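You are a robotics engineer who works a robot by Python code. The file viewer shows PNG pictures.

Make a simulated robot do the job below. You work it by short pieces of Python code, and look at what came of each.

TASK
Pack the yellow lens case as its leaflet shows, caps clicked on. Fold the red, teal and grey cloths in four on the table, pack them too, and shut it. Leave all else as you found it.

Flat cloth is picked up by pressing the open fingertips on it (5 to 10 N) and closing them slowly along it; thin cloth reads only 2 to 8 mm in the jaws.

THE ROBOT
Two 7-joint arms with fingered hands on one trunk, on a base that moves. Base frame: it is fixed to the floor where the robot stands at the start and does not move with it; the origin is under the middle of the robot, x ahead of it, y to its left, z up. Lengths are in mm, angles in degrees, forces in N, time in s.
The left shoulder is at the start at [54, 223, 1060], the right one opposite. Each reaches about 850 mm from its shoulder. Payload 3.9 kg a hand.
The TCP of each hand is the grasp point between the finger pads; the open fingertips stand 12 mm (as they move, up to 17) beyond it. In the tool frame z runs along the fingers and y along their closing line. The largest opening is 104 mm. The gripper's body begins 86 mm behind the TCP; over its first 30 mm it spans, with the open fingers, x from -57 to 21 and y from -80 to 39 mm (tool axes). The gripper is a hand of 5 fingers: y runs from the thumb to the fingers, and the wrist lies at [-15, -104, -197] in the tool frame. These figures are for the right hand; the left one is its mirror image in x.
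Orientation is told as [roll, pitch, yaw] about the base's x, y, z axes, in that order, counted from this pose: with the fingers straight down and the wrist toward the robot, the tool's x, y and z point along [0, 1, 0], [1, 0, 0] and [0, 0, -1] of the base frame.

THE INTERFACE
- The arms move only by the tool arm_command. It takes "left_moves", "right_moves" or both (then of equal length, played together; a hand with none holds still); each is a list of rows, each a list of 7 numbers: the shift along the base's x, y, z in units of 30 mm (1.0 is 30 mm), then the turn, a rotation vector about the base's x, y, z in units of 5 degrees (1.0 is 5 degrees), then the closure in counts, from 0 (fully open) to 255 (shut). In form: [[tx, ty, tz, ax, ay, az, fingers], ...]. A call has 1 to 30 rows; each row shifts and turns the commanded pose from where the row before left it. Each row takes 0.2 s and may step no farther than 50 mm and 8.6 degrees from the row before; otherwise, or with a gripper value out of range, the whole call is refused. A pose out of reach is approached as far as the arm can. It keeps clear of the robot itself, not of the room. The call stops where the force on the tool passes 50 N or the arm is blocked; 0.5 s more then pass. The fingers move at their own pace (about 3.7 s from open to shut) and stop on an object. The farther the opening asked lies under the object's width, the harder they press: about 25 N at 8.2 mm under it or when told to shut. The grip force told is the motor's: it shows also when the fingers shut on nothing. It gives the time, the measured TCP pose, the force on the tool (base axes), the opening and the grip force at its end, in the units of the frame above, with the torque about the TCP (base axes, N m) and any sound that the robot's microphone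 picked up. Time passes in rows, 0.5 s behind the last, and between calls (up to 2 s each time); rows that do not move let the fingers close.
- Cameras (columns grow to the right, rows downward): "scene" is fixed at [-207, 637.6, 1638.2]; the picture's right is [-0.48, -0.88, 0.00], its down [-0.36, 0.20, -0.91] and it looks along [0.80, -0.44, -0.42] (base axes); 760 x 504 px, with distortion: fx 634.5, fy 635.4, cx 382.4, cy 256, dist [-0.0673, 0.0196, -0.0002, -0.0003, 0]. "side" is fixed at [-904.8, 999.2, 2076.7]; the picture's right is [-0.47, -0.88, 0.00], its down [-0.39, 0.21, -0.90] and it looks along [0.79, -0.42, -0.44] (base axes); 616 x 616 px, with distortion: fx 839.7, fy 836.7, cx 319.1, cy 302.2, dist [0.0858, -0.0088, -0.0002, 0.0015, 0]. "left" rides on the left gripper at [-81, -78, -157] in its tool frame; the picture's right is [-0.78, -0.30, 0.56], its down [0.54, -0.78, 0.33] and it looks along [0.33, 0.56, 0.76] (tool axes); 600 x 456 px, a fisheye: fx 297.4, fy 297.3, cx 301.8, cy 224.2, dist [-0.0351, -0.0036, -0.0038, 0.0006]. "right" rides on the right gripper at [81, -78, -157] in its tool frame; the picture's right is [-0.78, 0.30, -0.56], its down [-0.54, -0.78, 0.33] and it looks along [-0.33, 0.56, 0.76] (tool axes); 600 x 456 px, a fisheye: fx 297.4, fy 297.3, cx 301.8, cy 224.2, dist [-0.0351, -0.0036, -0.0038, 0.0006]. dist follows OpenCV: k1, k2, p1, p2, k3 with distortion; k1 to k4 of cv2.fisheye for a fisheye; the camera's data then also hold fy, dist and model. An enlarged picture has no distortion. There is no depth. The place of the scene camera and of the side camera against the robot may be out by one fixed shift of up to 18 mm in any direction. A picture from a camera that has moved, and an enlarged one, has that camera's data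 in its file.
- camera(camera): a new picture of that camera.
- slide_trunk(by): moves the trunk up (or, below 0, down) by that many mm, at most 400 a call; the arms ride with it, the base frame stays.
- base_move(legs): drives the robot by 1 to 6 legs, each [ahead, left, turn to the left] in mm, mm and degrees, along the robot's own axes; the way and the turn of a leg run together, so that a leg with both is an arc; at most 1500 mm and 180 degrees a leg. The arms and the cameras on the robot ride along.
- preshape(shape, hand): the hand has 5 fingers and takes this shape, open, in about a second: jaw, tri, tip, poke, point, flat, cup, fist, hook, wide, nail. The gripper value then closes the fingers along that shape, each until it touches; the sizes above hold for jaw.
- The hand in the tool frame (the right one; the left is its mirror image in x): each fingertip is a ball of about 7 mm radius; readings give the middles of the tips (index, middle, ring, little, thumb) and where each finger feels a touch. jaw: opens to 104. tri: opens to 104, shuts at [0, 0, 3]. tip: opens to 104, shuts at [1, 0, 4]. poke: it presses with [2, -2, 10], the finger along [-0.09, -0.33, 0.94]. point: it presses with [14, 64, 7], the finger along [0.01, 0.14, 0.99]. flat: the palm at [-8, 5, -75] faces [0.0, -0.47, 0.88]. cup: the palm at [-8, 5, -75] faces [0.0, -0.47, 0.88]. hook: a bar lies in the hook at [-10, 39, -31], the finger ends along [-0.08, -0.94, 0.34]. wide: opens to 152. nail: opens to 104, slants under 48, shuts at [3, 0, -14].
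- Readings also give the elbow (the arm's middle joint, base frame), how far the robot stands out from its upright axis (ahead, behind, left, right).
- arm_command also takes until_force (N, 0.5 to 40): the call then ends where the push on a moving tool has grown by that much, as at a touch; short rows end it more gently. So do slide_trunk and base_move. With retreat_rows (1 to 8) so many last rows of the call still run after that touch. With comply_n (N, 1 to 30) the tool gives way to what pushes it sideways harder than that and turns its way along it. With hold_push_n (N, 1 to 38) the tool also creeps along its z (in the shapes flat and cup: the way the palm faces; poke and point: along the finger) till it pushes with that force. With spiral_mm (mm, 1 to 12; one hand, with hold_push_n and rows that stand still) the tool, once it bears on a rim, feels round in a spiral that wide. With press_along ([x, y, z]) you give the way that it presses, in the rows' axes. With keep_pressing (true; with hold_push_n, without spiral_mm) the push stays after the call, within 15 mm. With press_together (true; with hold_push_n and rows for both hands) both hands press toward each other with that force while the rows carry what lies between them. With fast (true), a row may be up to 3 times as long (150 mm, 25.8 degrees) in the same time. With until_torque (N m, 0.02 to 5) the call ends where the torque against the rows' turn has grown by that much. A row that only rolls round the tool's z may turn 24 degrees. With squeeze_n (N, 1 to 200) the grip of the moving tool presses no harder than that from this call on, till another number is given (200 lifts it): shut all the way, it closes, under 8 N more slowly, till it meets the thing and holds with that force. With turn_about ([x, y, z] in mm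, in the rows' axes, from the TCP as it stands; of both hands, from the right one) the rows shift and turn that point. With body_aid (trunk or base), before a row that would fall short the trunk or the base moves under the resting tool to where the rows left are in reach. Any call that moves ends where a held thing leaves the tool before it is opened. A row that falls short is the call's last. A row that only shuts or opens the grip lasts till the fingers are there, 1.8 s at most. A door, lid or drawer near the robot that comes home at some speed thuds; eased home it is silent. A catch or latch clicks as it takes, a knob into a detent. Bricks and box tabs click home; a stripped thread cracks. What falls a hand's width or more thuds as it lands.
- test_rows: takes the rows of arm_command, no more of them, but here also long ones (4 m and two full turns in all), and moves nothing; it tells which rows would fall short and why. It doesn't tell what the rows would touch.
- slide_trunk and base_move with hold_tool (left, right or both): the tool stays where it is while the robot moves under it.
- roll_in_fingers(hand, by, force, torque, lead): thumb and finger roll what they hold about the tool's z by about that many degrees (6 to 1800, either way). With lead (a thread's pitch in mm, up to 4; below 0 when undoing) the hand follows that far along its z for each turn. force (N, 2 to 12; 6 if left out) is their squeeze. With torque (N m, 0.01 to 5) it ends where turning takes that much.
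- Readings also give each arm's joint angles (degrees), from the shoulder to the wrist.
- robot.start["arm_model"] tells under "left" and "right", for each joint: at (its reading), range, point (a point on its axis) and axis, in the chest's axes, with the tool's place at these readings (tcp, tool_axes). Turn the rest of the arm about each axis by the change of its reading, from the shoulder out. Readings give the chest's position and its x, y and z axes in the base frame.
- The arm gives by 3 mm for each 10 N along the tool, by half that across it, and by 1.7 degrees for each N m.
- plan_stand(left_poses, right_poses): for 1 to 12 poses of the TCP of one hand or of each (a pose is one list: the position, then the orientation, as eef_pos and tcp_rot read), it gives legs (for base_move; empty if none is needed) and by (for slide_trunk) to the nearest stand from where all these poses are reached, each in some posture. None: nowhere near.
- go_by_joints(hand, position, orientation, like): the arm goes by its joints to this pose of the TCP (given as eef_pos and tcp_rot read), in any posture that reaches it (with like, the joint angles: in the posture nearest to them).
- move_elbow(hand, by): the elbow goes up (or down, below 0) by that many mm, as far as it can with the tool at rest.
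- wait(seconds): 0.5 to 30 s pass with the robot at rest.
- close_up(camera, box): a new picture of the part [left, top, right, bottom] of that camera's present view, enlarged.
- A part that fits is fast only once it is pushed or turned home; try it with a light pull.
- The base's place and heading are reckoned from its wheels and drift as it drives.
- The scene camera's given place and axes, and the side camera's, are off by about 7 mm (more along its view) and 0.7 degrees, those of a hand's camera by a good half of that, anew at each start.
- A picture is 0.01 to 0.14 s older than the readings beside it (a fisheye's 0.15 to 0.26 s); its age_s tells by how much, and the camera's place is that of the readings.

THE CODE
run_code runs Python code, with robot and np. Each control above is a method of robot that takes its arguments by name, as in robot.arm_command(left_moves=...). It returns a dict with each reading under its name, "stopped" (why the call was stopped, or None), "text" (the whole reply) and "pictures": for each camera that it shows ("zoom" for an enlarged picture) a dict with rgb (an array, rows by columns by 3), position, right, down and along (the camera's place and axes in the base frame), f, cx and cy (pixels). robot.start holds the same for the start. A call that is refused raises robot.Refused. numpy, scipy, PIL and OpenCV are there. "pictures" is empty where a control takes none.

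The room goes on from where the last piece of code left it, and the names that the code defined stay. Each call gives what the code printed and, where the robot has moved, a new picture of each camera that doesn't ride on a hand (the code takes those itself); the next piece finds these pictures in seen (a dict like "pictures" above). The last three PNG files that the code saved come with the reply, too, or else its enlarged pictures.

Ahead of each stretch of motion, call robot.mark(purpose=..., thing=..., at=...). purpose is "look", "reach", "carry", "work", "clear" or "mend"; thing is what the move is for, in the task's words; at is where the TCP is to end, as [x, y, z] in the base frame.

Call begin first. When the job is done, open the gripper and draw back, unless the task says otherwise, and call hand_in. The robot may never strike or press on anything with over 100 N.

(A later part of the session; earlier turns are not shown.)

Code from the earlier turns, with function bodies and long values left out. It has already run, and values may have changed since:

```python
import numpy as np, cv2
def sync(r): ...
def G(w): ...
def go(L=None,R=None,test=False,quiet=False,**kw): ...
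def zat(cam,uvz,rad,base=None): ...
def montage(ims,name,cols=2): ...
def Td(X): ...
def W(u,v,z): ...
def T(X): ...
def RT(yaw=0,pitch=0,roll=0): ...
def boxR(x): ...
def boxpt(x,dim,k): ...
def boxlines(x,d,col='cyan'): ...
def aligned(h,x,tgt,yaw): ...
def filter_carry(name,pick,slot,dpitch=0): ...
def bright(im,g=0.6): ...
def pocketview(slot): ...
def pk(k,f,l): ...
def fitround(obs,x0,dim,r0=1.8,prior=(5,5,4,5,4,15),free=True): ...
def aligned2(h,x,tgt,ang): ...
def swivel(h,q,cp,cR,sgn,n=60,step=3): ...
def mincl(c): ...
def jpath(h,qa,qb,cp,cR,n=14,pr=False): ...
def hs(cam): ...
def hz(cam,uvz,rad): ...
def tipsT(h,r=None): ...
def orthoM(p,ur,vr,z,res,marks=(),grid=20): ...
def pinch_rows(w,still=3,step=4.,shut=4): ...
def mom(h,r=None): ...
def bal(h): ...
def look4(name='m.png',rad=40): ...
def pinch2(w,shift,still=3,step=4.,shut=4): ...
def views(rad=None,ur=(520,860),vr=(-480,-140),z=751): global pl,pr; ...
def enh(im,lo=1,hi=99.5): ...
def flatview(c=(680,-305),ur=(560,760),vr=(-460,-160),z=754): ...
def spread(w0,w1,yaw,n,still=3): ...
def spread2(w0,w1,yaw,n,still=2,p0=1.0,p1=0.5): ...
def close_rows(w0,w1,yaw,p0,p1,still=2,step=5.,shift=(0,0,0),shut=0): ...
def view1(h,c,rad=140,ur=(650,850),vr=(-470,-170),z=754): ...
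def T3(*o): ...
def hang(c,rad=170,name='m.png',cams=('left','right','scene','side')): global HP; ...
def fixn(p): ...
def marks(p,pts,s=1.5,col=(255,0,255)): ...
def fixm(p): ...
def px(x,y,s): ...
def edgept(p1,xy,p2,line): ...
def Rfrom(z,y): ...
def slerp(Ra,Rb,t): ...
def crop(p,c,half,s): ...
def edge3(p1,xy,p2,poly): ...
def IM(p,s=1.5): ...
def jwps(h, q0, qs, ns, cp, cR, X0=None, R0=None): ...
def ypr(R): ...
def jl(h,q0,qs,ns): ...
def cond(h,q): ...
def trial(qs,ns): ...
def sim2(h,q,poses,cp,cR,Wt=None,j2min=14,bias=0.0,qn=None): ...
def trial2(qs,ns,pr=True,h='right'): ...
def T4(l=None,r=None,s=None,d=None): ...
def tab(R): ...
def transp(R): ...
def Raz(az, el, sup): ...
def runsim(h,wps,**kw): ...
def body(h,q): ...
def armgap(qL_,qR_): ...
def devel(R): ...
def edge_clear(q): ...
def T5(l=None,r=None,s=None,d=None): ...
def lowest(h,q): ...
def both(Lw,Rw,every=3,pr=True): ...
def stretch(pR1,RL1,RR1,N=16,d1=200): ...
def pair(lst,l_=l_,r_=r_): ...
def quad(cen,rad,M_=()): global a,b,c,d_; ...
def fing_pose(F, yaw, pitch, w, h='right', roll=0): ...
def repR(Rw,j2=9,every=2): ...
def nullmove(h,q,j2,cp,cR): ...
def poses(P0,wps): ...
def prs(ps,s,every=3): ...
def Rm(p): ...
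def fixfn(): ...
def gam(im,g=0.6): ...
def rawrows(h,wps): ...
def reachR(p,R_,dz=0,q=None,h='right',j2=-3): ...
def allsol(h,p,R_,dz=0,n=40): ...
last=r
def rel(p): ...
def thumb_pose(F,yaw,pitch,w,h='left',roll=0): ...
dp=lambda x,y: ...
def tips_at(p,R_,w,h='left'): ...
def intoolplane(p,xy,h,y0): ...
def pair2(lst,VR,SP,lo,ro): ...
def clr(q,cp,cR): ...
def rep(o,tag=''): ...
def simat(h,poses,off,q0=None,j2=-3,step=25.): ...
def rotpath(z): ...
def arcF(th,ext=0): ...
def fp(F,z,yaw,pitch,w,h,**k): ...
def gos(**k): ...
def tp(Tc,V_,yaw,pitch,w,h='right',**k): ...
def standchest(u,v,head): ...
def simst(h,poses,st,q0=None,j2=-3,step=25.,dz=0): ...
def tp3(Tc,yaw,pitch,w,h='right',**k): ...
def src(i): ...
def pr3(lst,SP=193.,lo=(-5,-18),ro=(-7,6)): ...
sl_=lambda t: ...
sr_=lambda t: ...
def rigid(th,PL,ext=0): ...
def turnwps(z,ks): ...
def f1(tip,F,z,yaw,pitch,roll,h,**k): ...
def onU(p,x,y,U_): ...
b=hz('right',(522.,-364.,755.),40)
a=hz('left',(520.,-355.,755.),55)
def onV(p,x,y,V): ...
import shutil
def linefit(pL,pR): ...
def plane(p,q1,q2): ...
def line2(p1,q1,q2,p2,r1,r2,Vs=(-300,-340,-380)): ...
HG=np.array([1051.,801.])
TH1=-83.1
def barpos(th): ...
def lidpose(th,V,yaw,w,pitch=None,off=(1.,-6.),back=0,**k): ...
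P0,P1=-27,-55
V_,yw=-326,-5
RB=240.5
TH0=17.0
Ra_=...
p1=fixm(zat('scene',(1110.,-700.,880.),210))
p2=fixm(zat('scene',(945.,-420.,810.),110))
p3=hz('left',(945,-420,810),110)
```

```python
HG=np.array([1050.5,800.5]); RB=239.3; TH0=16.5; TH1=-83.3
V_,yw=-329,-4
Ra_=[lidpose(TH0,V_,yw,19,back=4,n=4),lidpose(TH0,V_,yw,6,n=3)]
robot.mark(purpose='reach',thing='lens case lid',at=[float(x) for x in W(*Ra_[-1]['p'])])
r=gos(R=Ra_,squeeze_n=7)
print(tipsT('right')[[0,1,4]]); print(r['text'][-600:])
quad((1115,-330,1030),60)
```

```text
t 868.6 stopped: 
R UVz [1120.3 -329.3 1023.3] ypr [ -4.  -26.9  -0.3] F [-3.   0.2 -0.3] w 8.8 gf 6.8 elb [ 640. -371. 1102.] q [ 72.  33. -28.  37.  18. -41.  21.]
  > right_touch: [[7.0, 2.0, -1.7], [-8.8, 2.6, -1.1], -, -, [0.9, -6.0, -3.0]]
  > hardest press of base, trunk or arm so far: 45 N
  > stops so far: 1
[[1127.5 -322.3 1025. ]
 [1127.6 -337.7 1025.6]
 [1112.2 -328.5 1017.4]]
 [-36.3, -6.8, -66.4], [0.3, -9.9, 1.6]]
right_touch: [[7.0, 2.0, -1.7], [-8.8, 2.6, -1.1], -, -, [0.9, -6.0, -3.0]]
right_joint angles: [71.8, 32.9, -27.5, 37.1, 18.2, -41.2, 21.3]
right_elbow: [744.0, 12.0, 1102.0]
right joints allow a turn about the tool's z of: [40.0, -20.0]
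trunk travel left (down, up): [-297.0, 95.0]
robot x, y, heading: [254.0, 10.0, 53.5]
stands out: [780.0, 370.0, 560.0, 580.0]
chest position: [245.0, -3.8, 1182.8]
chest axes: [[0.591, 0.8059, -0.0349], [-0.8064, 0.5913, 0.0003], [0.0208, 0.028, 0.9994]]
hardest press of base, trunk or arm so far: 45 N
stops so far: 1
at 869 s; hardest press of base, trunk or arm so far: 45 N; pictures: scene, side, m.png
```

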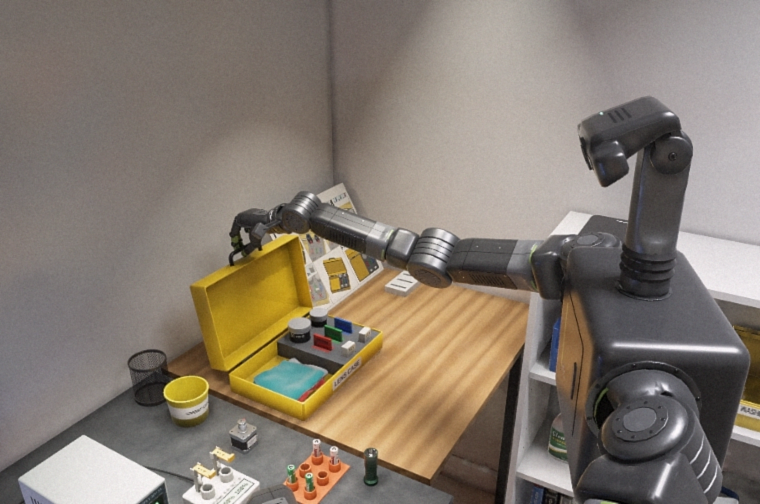

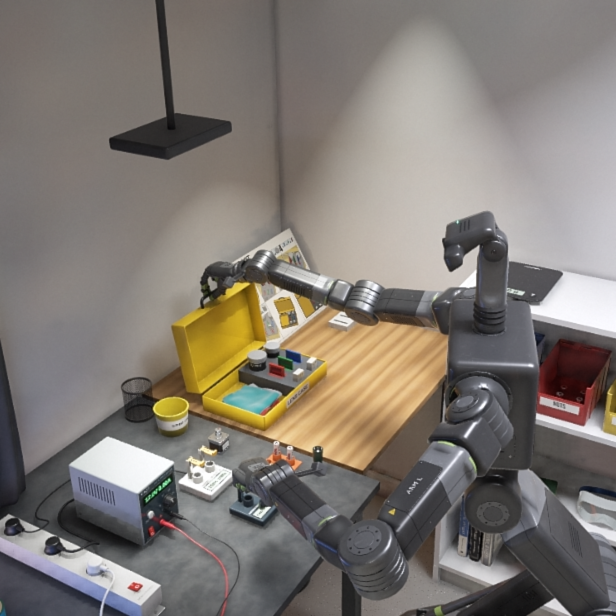

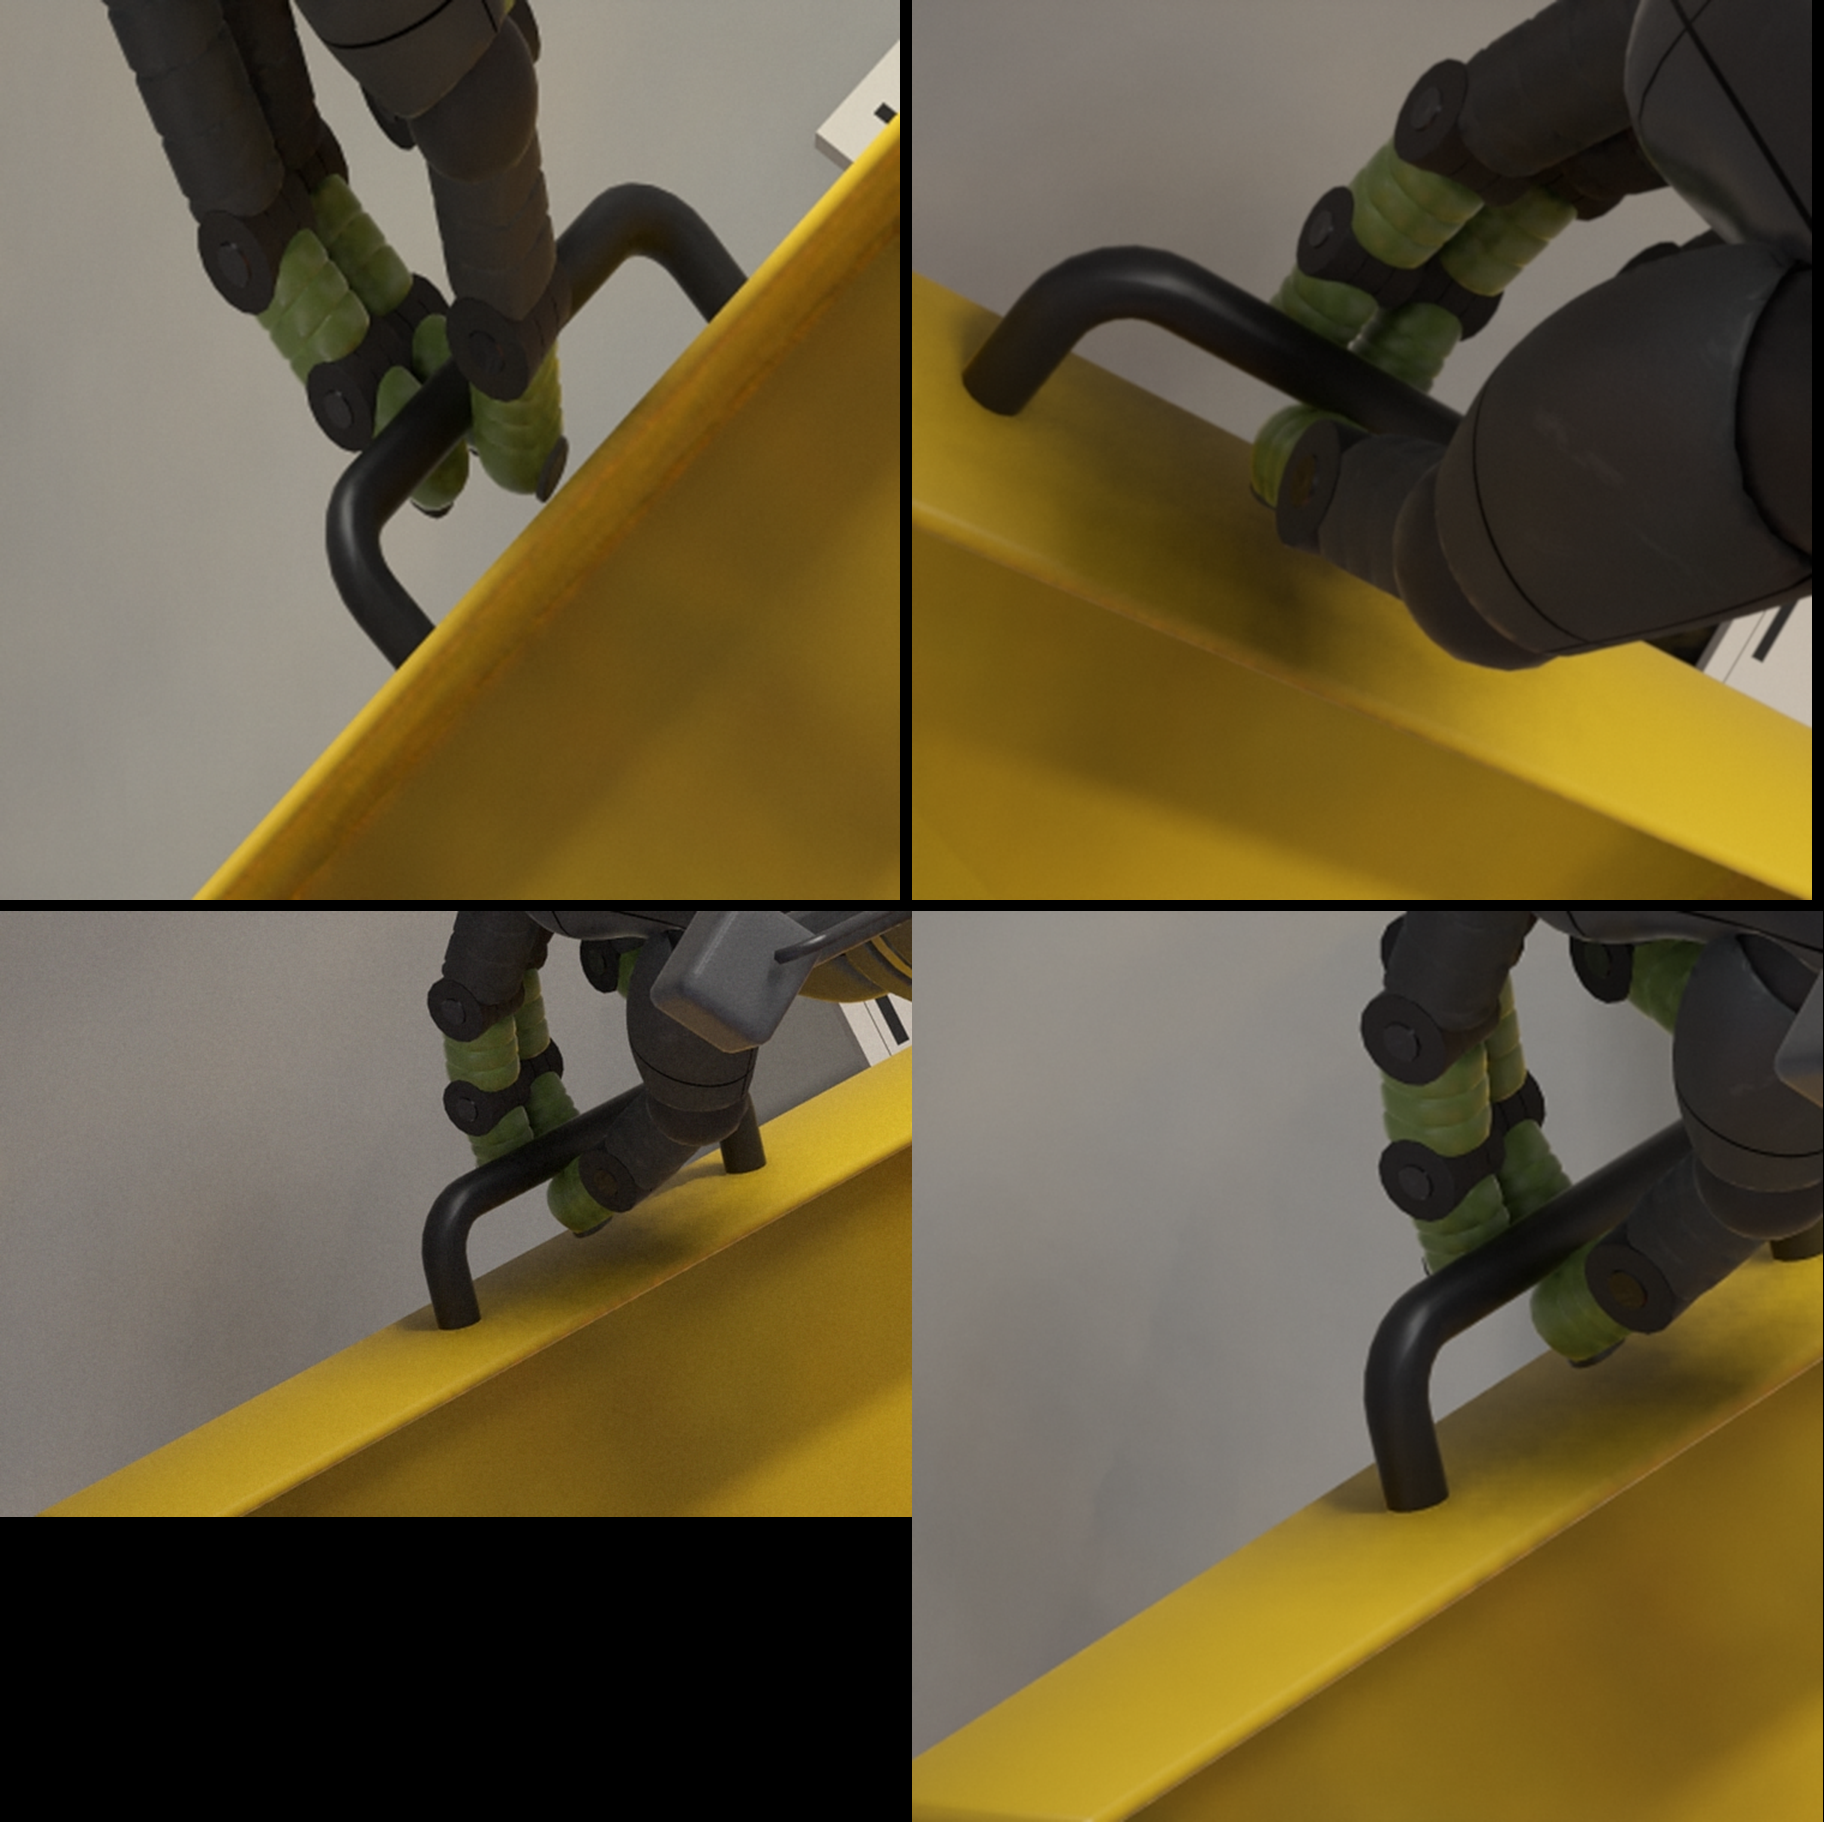

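```python
RB=237.5; TH0=16.3
OFF=(-1.,-6.)
ths=[13.5,9,4,-2,-8,-14,-20,-26,-32,-37,-40]
Rb_=[lidpose(th,V_,yw,6,off=OFF,n=1) for th in ths]
endp=lidpose(TH1,V_,yw,6,off=OFF)['p']
robot.mark(purpose='work',thing='lens case lid',at=[float(x) for x in W(*endp)])
r=go(R=Rb_)
print(edge_clear(np.array(last['right_joint angles'])), Td(np.array(last['right_force'])) if 'right_force' in last else [k for k in last if 'force' in k])
quad((905,-330,975),70)
```

```text
t 871.3 stopped: stopped in row 11 (right hand): the held thing left the tool; the commanded pose is now th
R UVz [ 902.2 -329.5  979.7] ypr [ -4.2 -42.8   0.1] F [-0.3  0.2 -0.4] w 4.9 gf 0.1 elb [ 474. -529.  984.] q [ 12.  52. -10. 112. -10. -56.  63.]
  > right_touch: [-, -, -, -, [0.5, -7.2, -4.0]]
  > hardest press of base, trunk or arm so far: 45 N
  > stops so far: 1
44 ['left_ft_force', 'left_grip_force', 'right_ft_force', 'right_grip_force']
at 871 s; hardest press of base, trunk or arm so far: 45 N; pictures: scene, side, m.png
```

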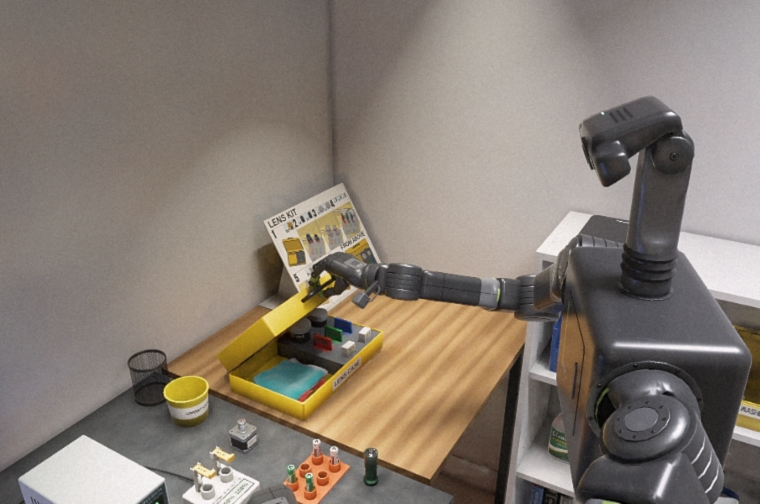

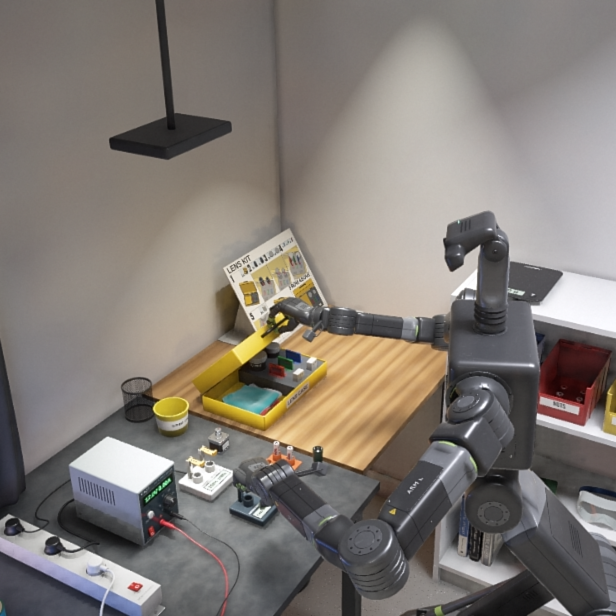

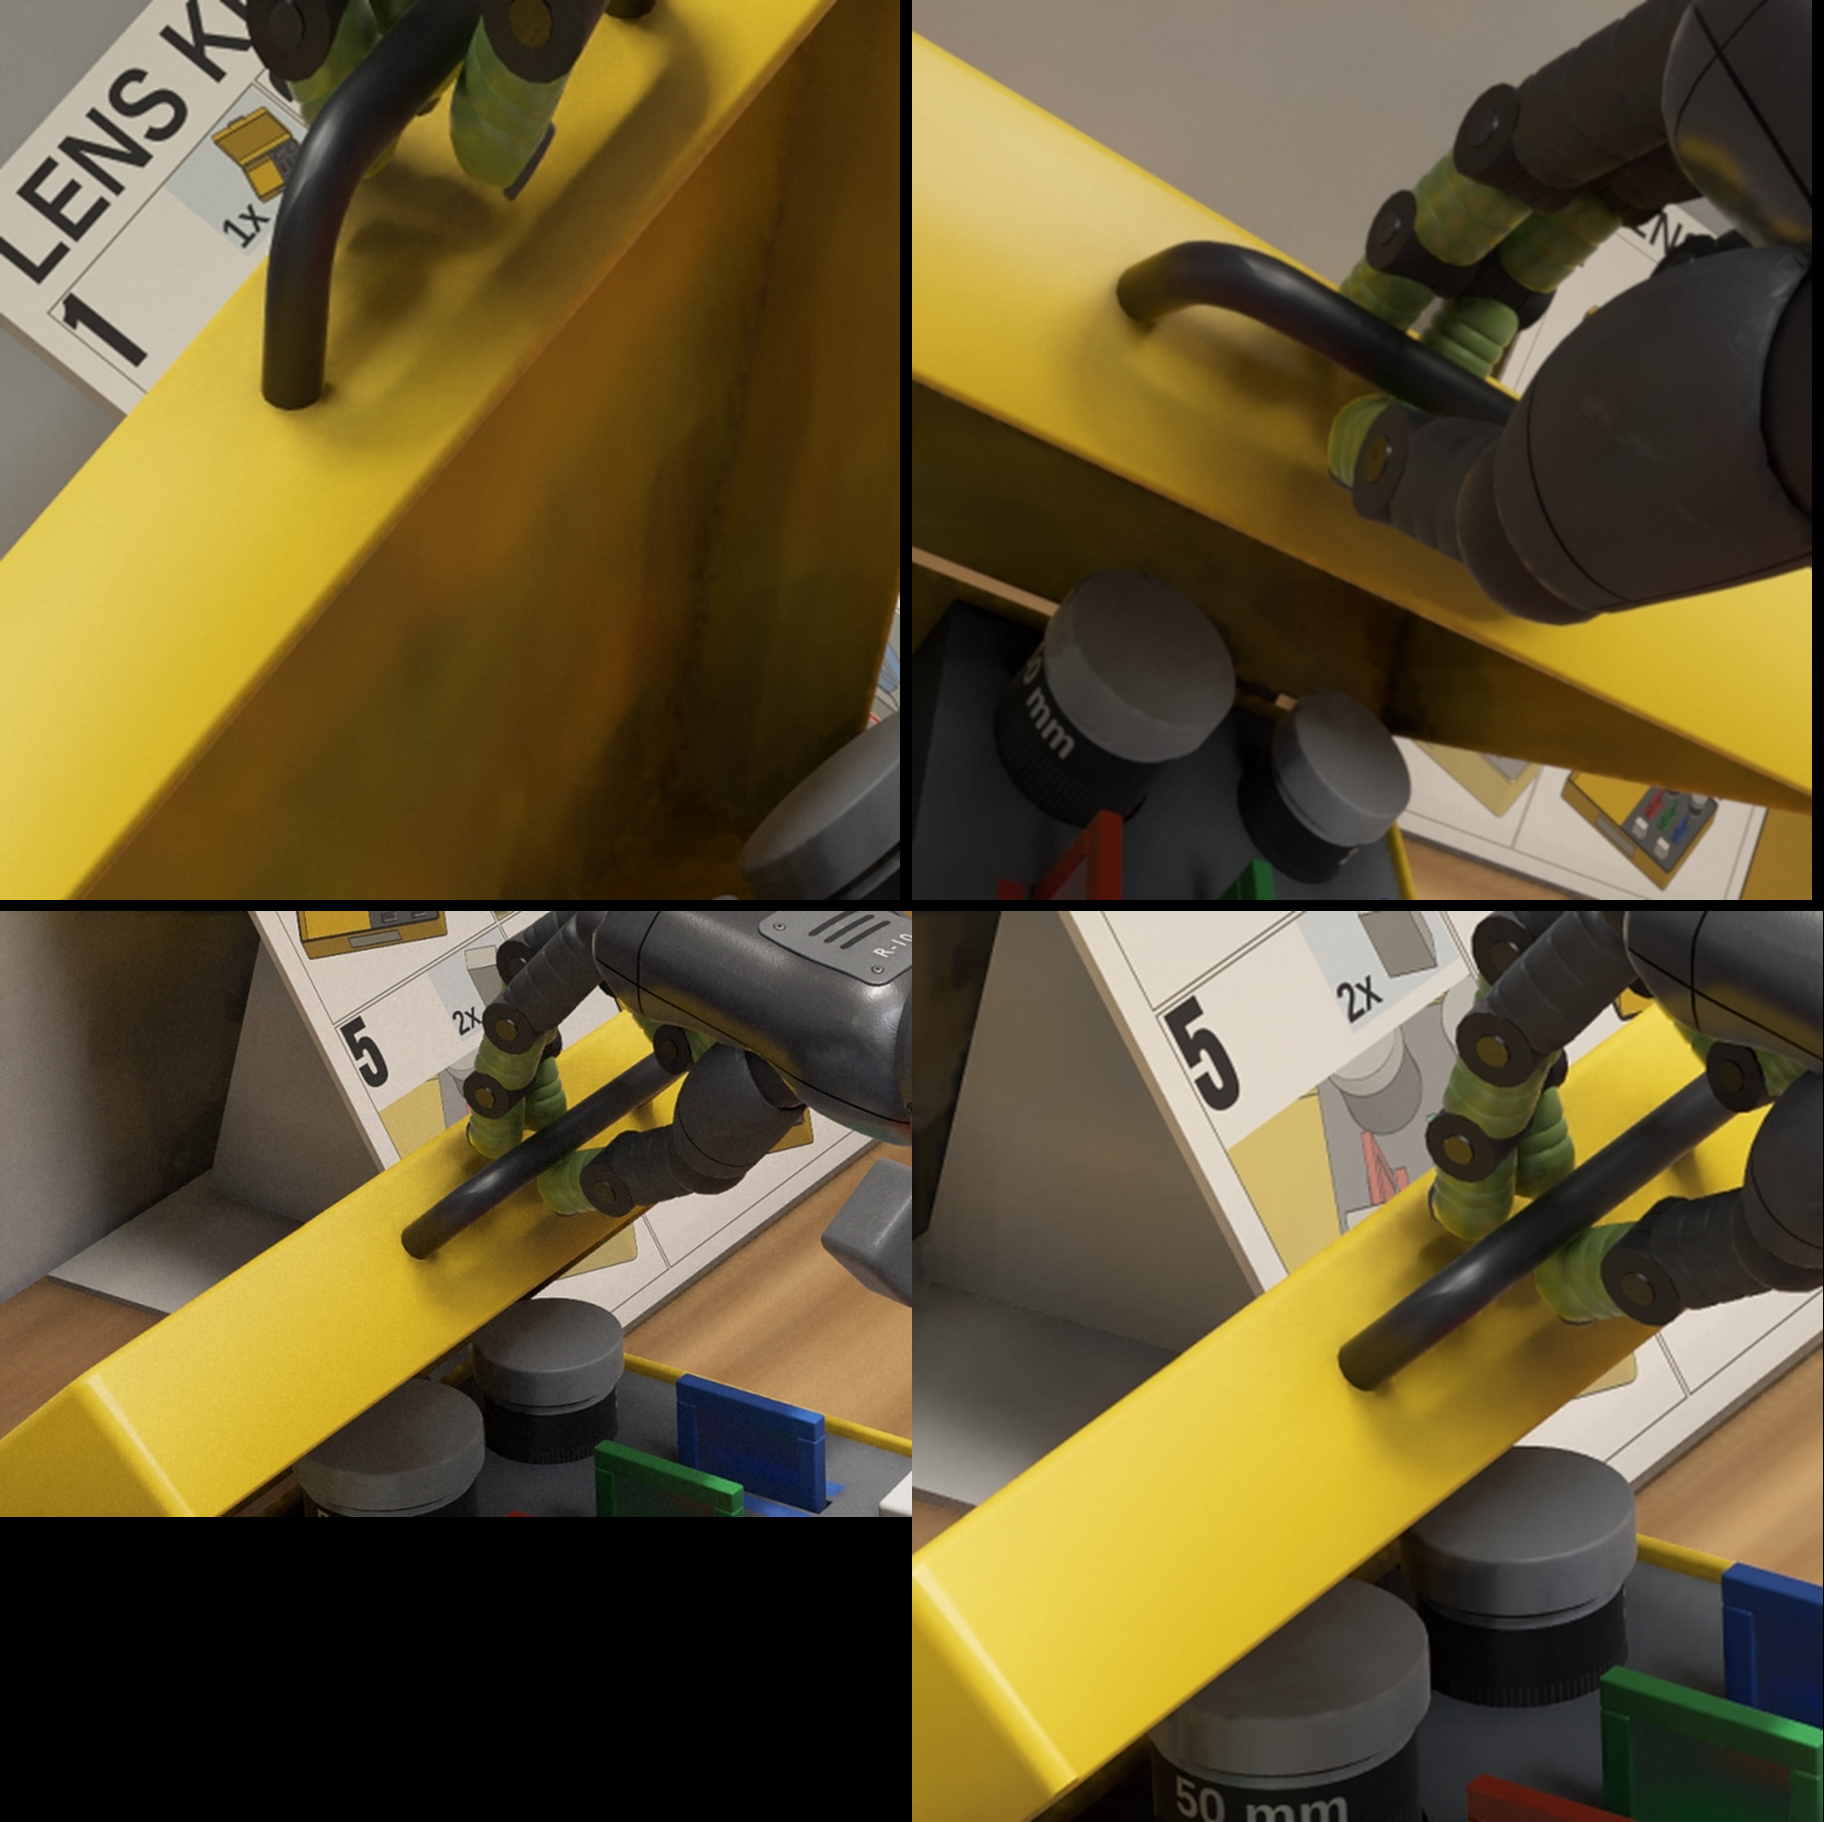

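```python
sync(last)
ths=[-43,-48,-54,-60,-66,-71,-75,-77.5]
Rb_=[lidpose(th,V_,yw+1,6,off=OFF,n=1) for th in ths]
s=repR(Rb_+[lidpose(TH1,V_,yw+1,6,off=OFF,n=2)],j2=-20,every=2)
if min(edge_clear(y[0]) for y in s)>=30:
    r=go(R=Rb_)
    print(edge_clear(np.array(last['right_joint angles'])))
    quad((850,-335,820),150)
```

```text
1 [ 879 -329  956] q [  4  50  -8 114 -18 -52  68] elb [ 445 -535  969] shelf 40 err 0.00 gap 326
3 [ 850 -329  916] q [ -5  44  -5 115 -34 -47  75] elb [ 401 -527  942] shelf 48 err 0.00 gap 326
5 [ 831 -329  875] q [-10  36  -4 111 -50 -40  84] elb [ 363 -507  918] shelf 68 err 0.00 gap 326
7 [ 824 -329  849] q [-12  32  -3 107 -62 -36  92] elb [ 345 -490  905] shelf 85 err 0.00 gap 326
9 [ 820 -329  826] q [-12  28  -3 102 -74 -34 102] elb [ 335 -477  897] shelf 98 err 0.00 gap 326
t 874.0 stopped: 
R UVz [ 824.1 -329.1  849.2] ypr [ -3.  -53.3   0.1] F [-0.9 -0.5 -1.4] w 5.9 gf 0.1 elb [ 344. -488.  906.] q [-12.  31.  -3. 107. -62. -36.  92.]
  > right_touch: [-, -, -, -, [0.2, -8.4, -5.3]]
  > hardest press of base, trunk or arm so far: 45 N
  > stops so far: 1
85
at 874 s; hardest press of base, trunk or arm so far: 45 N; pictures: scene, side, m.png
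```

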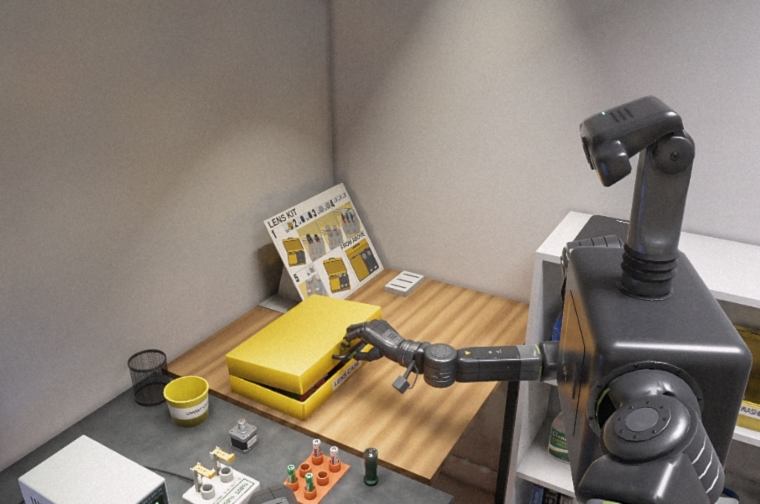

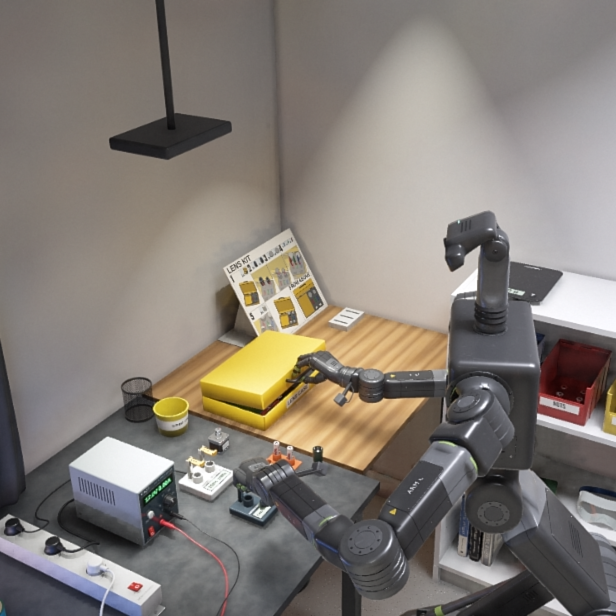

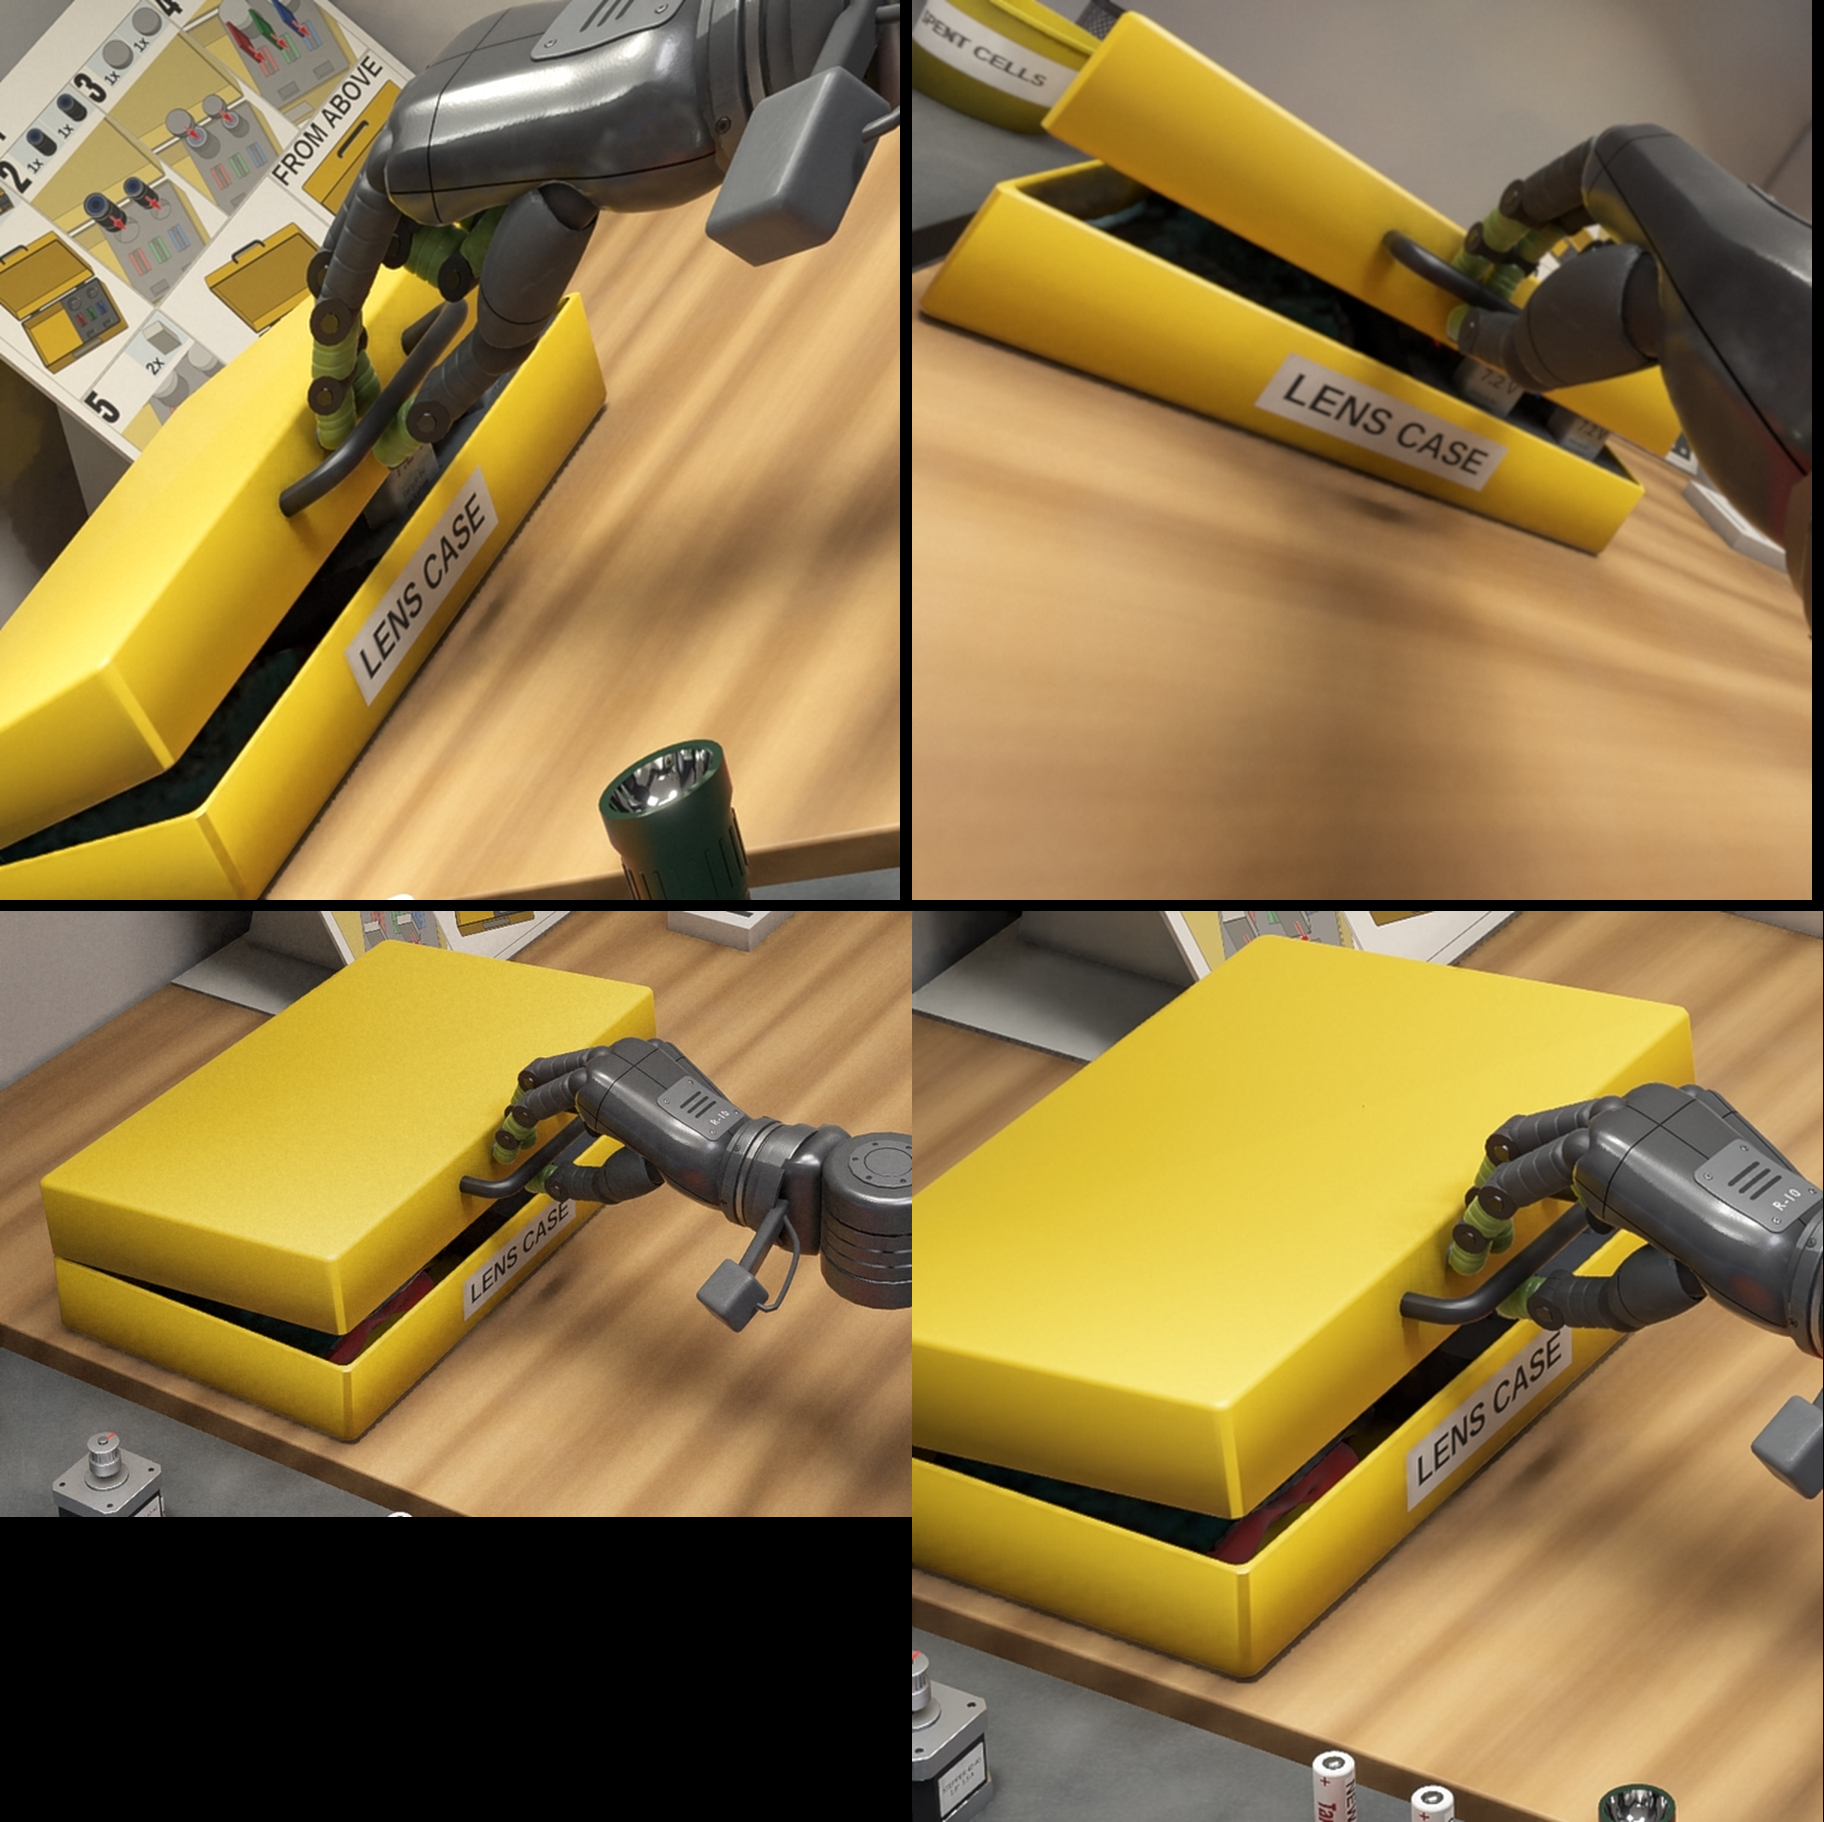

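```python
Rb_=[lidpose(th,V_,yw+1,6,pitch=-54,off=(-1,-5),n=1) for th in (-79,-80.5,-82,-83,-84,-85,-86,-87)]
r=go(R=Rb_,until_force=8); sync(last)
print(r['text'][:900])
quad((850,-335,810),150)
```

```text
t 876.8 stopped: 
R UVz [ 818.3 -329.   810.8] ypr [ -2.9 -54.   -0.1] F [ 1.  -0.1  1.6] w 7.3 gf 0.0 elb [ 333. -471.  895.] q [-12.  27.  -3. 100. -76. -33. 103.]
  > right_touch: [[10.2, 14.1, -14.2], -, -, -, -]
  > heard: click
  > hardest press of base, trunk or arm so far: 45 N
  > stops so far: 1
time: 876.8
left_eef_pos: [422.8, 462.8, 887.9]
left_tcp_rot: [-0.1, -17.7, -3.5]
left_ft_force: [-0.3, 1.9, 0.0]
left_moment: [-0.19, 0.03, -0.16]
left_grip_width: 32.9
left_grip_force: 0.0
left_shape: tri
left_fingertips: [[-9.2, 22.8, 4.3], [9.3, 22.8, 4.2], [24.6, -6.4, -55.0], [37.7, -9.0, -61.0], [-1.0, -23.9, 3.0]]
left_joint angles: [60.6, 58.4, -76.3, 109.2, 82.7, -28.9, -14.8]
left_elbow: [-33.0, 450.0, 1089.0]
right_eef_pos: [873.1, 141.6, 810.8]
right_tcp_rot: [-0.1, -54.0, 29.0]
right_ft_force: [0.9, 0.4, 1.6]
right_moment: [0.01, 0.03, -0.03]
right_grip_width: 7.3
right_grip_force: 0.0
right_shape: tri
right_fingertips: [[9.6, 11.2, 3.7], [-8.1, 9.9, 3.7], [-25.3, -5.5, -55.7], [-35.8, -7.9, -62.0], [0.9, -10.2, 3.0]]
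right_touch: [[10.2, 14.1, -14.2], -, -, -, -]
right_joint angles: [-12.5, 27.2, -3.0, 100.4, -76.3, -33.0, 103.3]
right_elbow: [536.0, -236.0, 895.0]
right j
at 877 s; hardest press of base, trunk or arm so far: 45 N; pictures: scene, side, m.png
```

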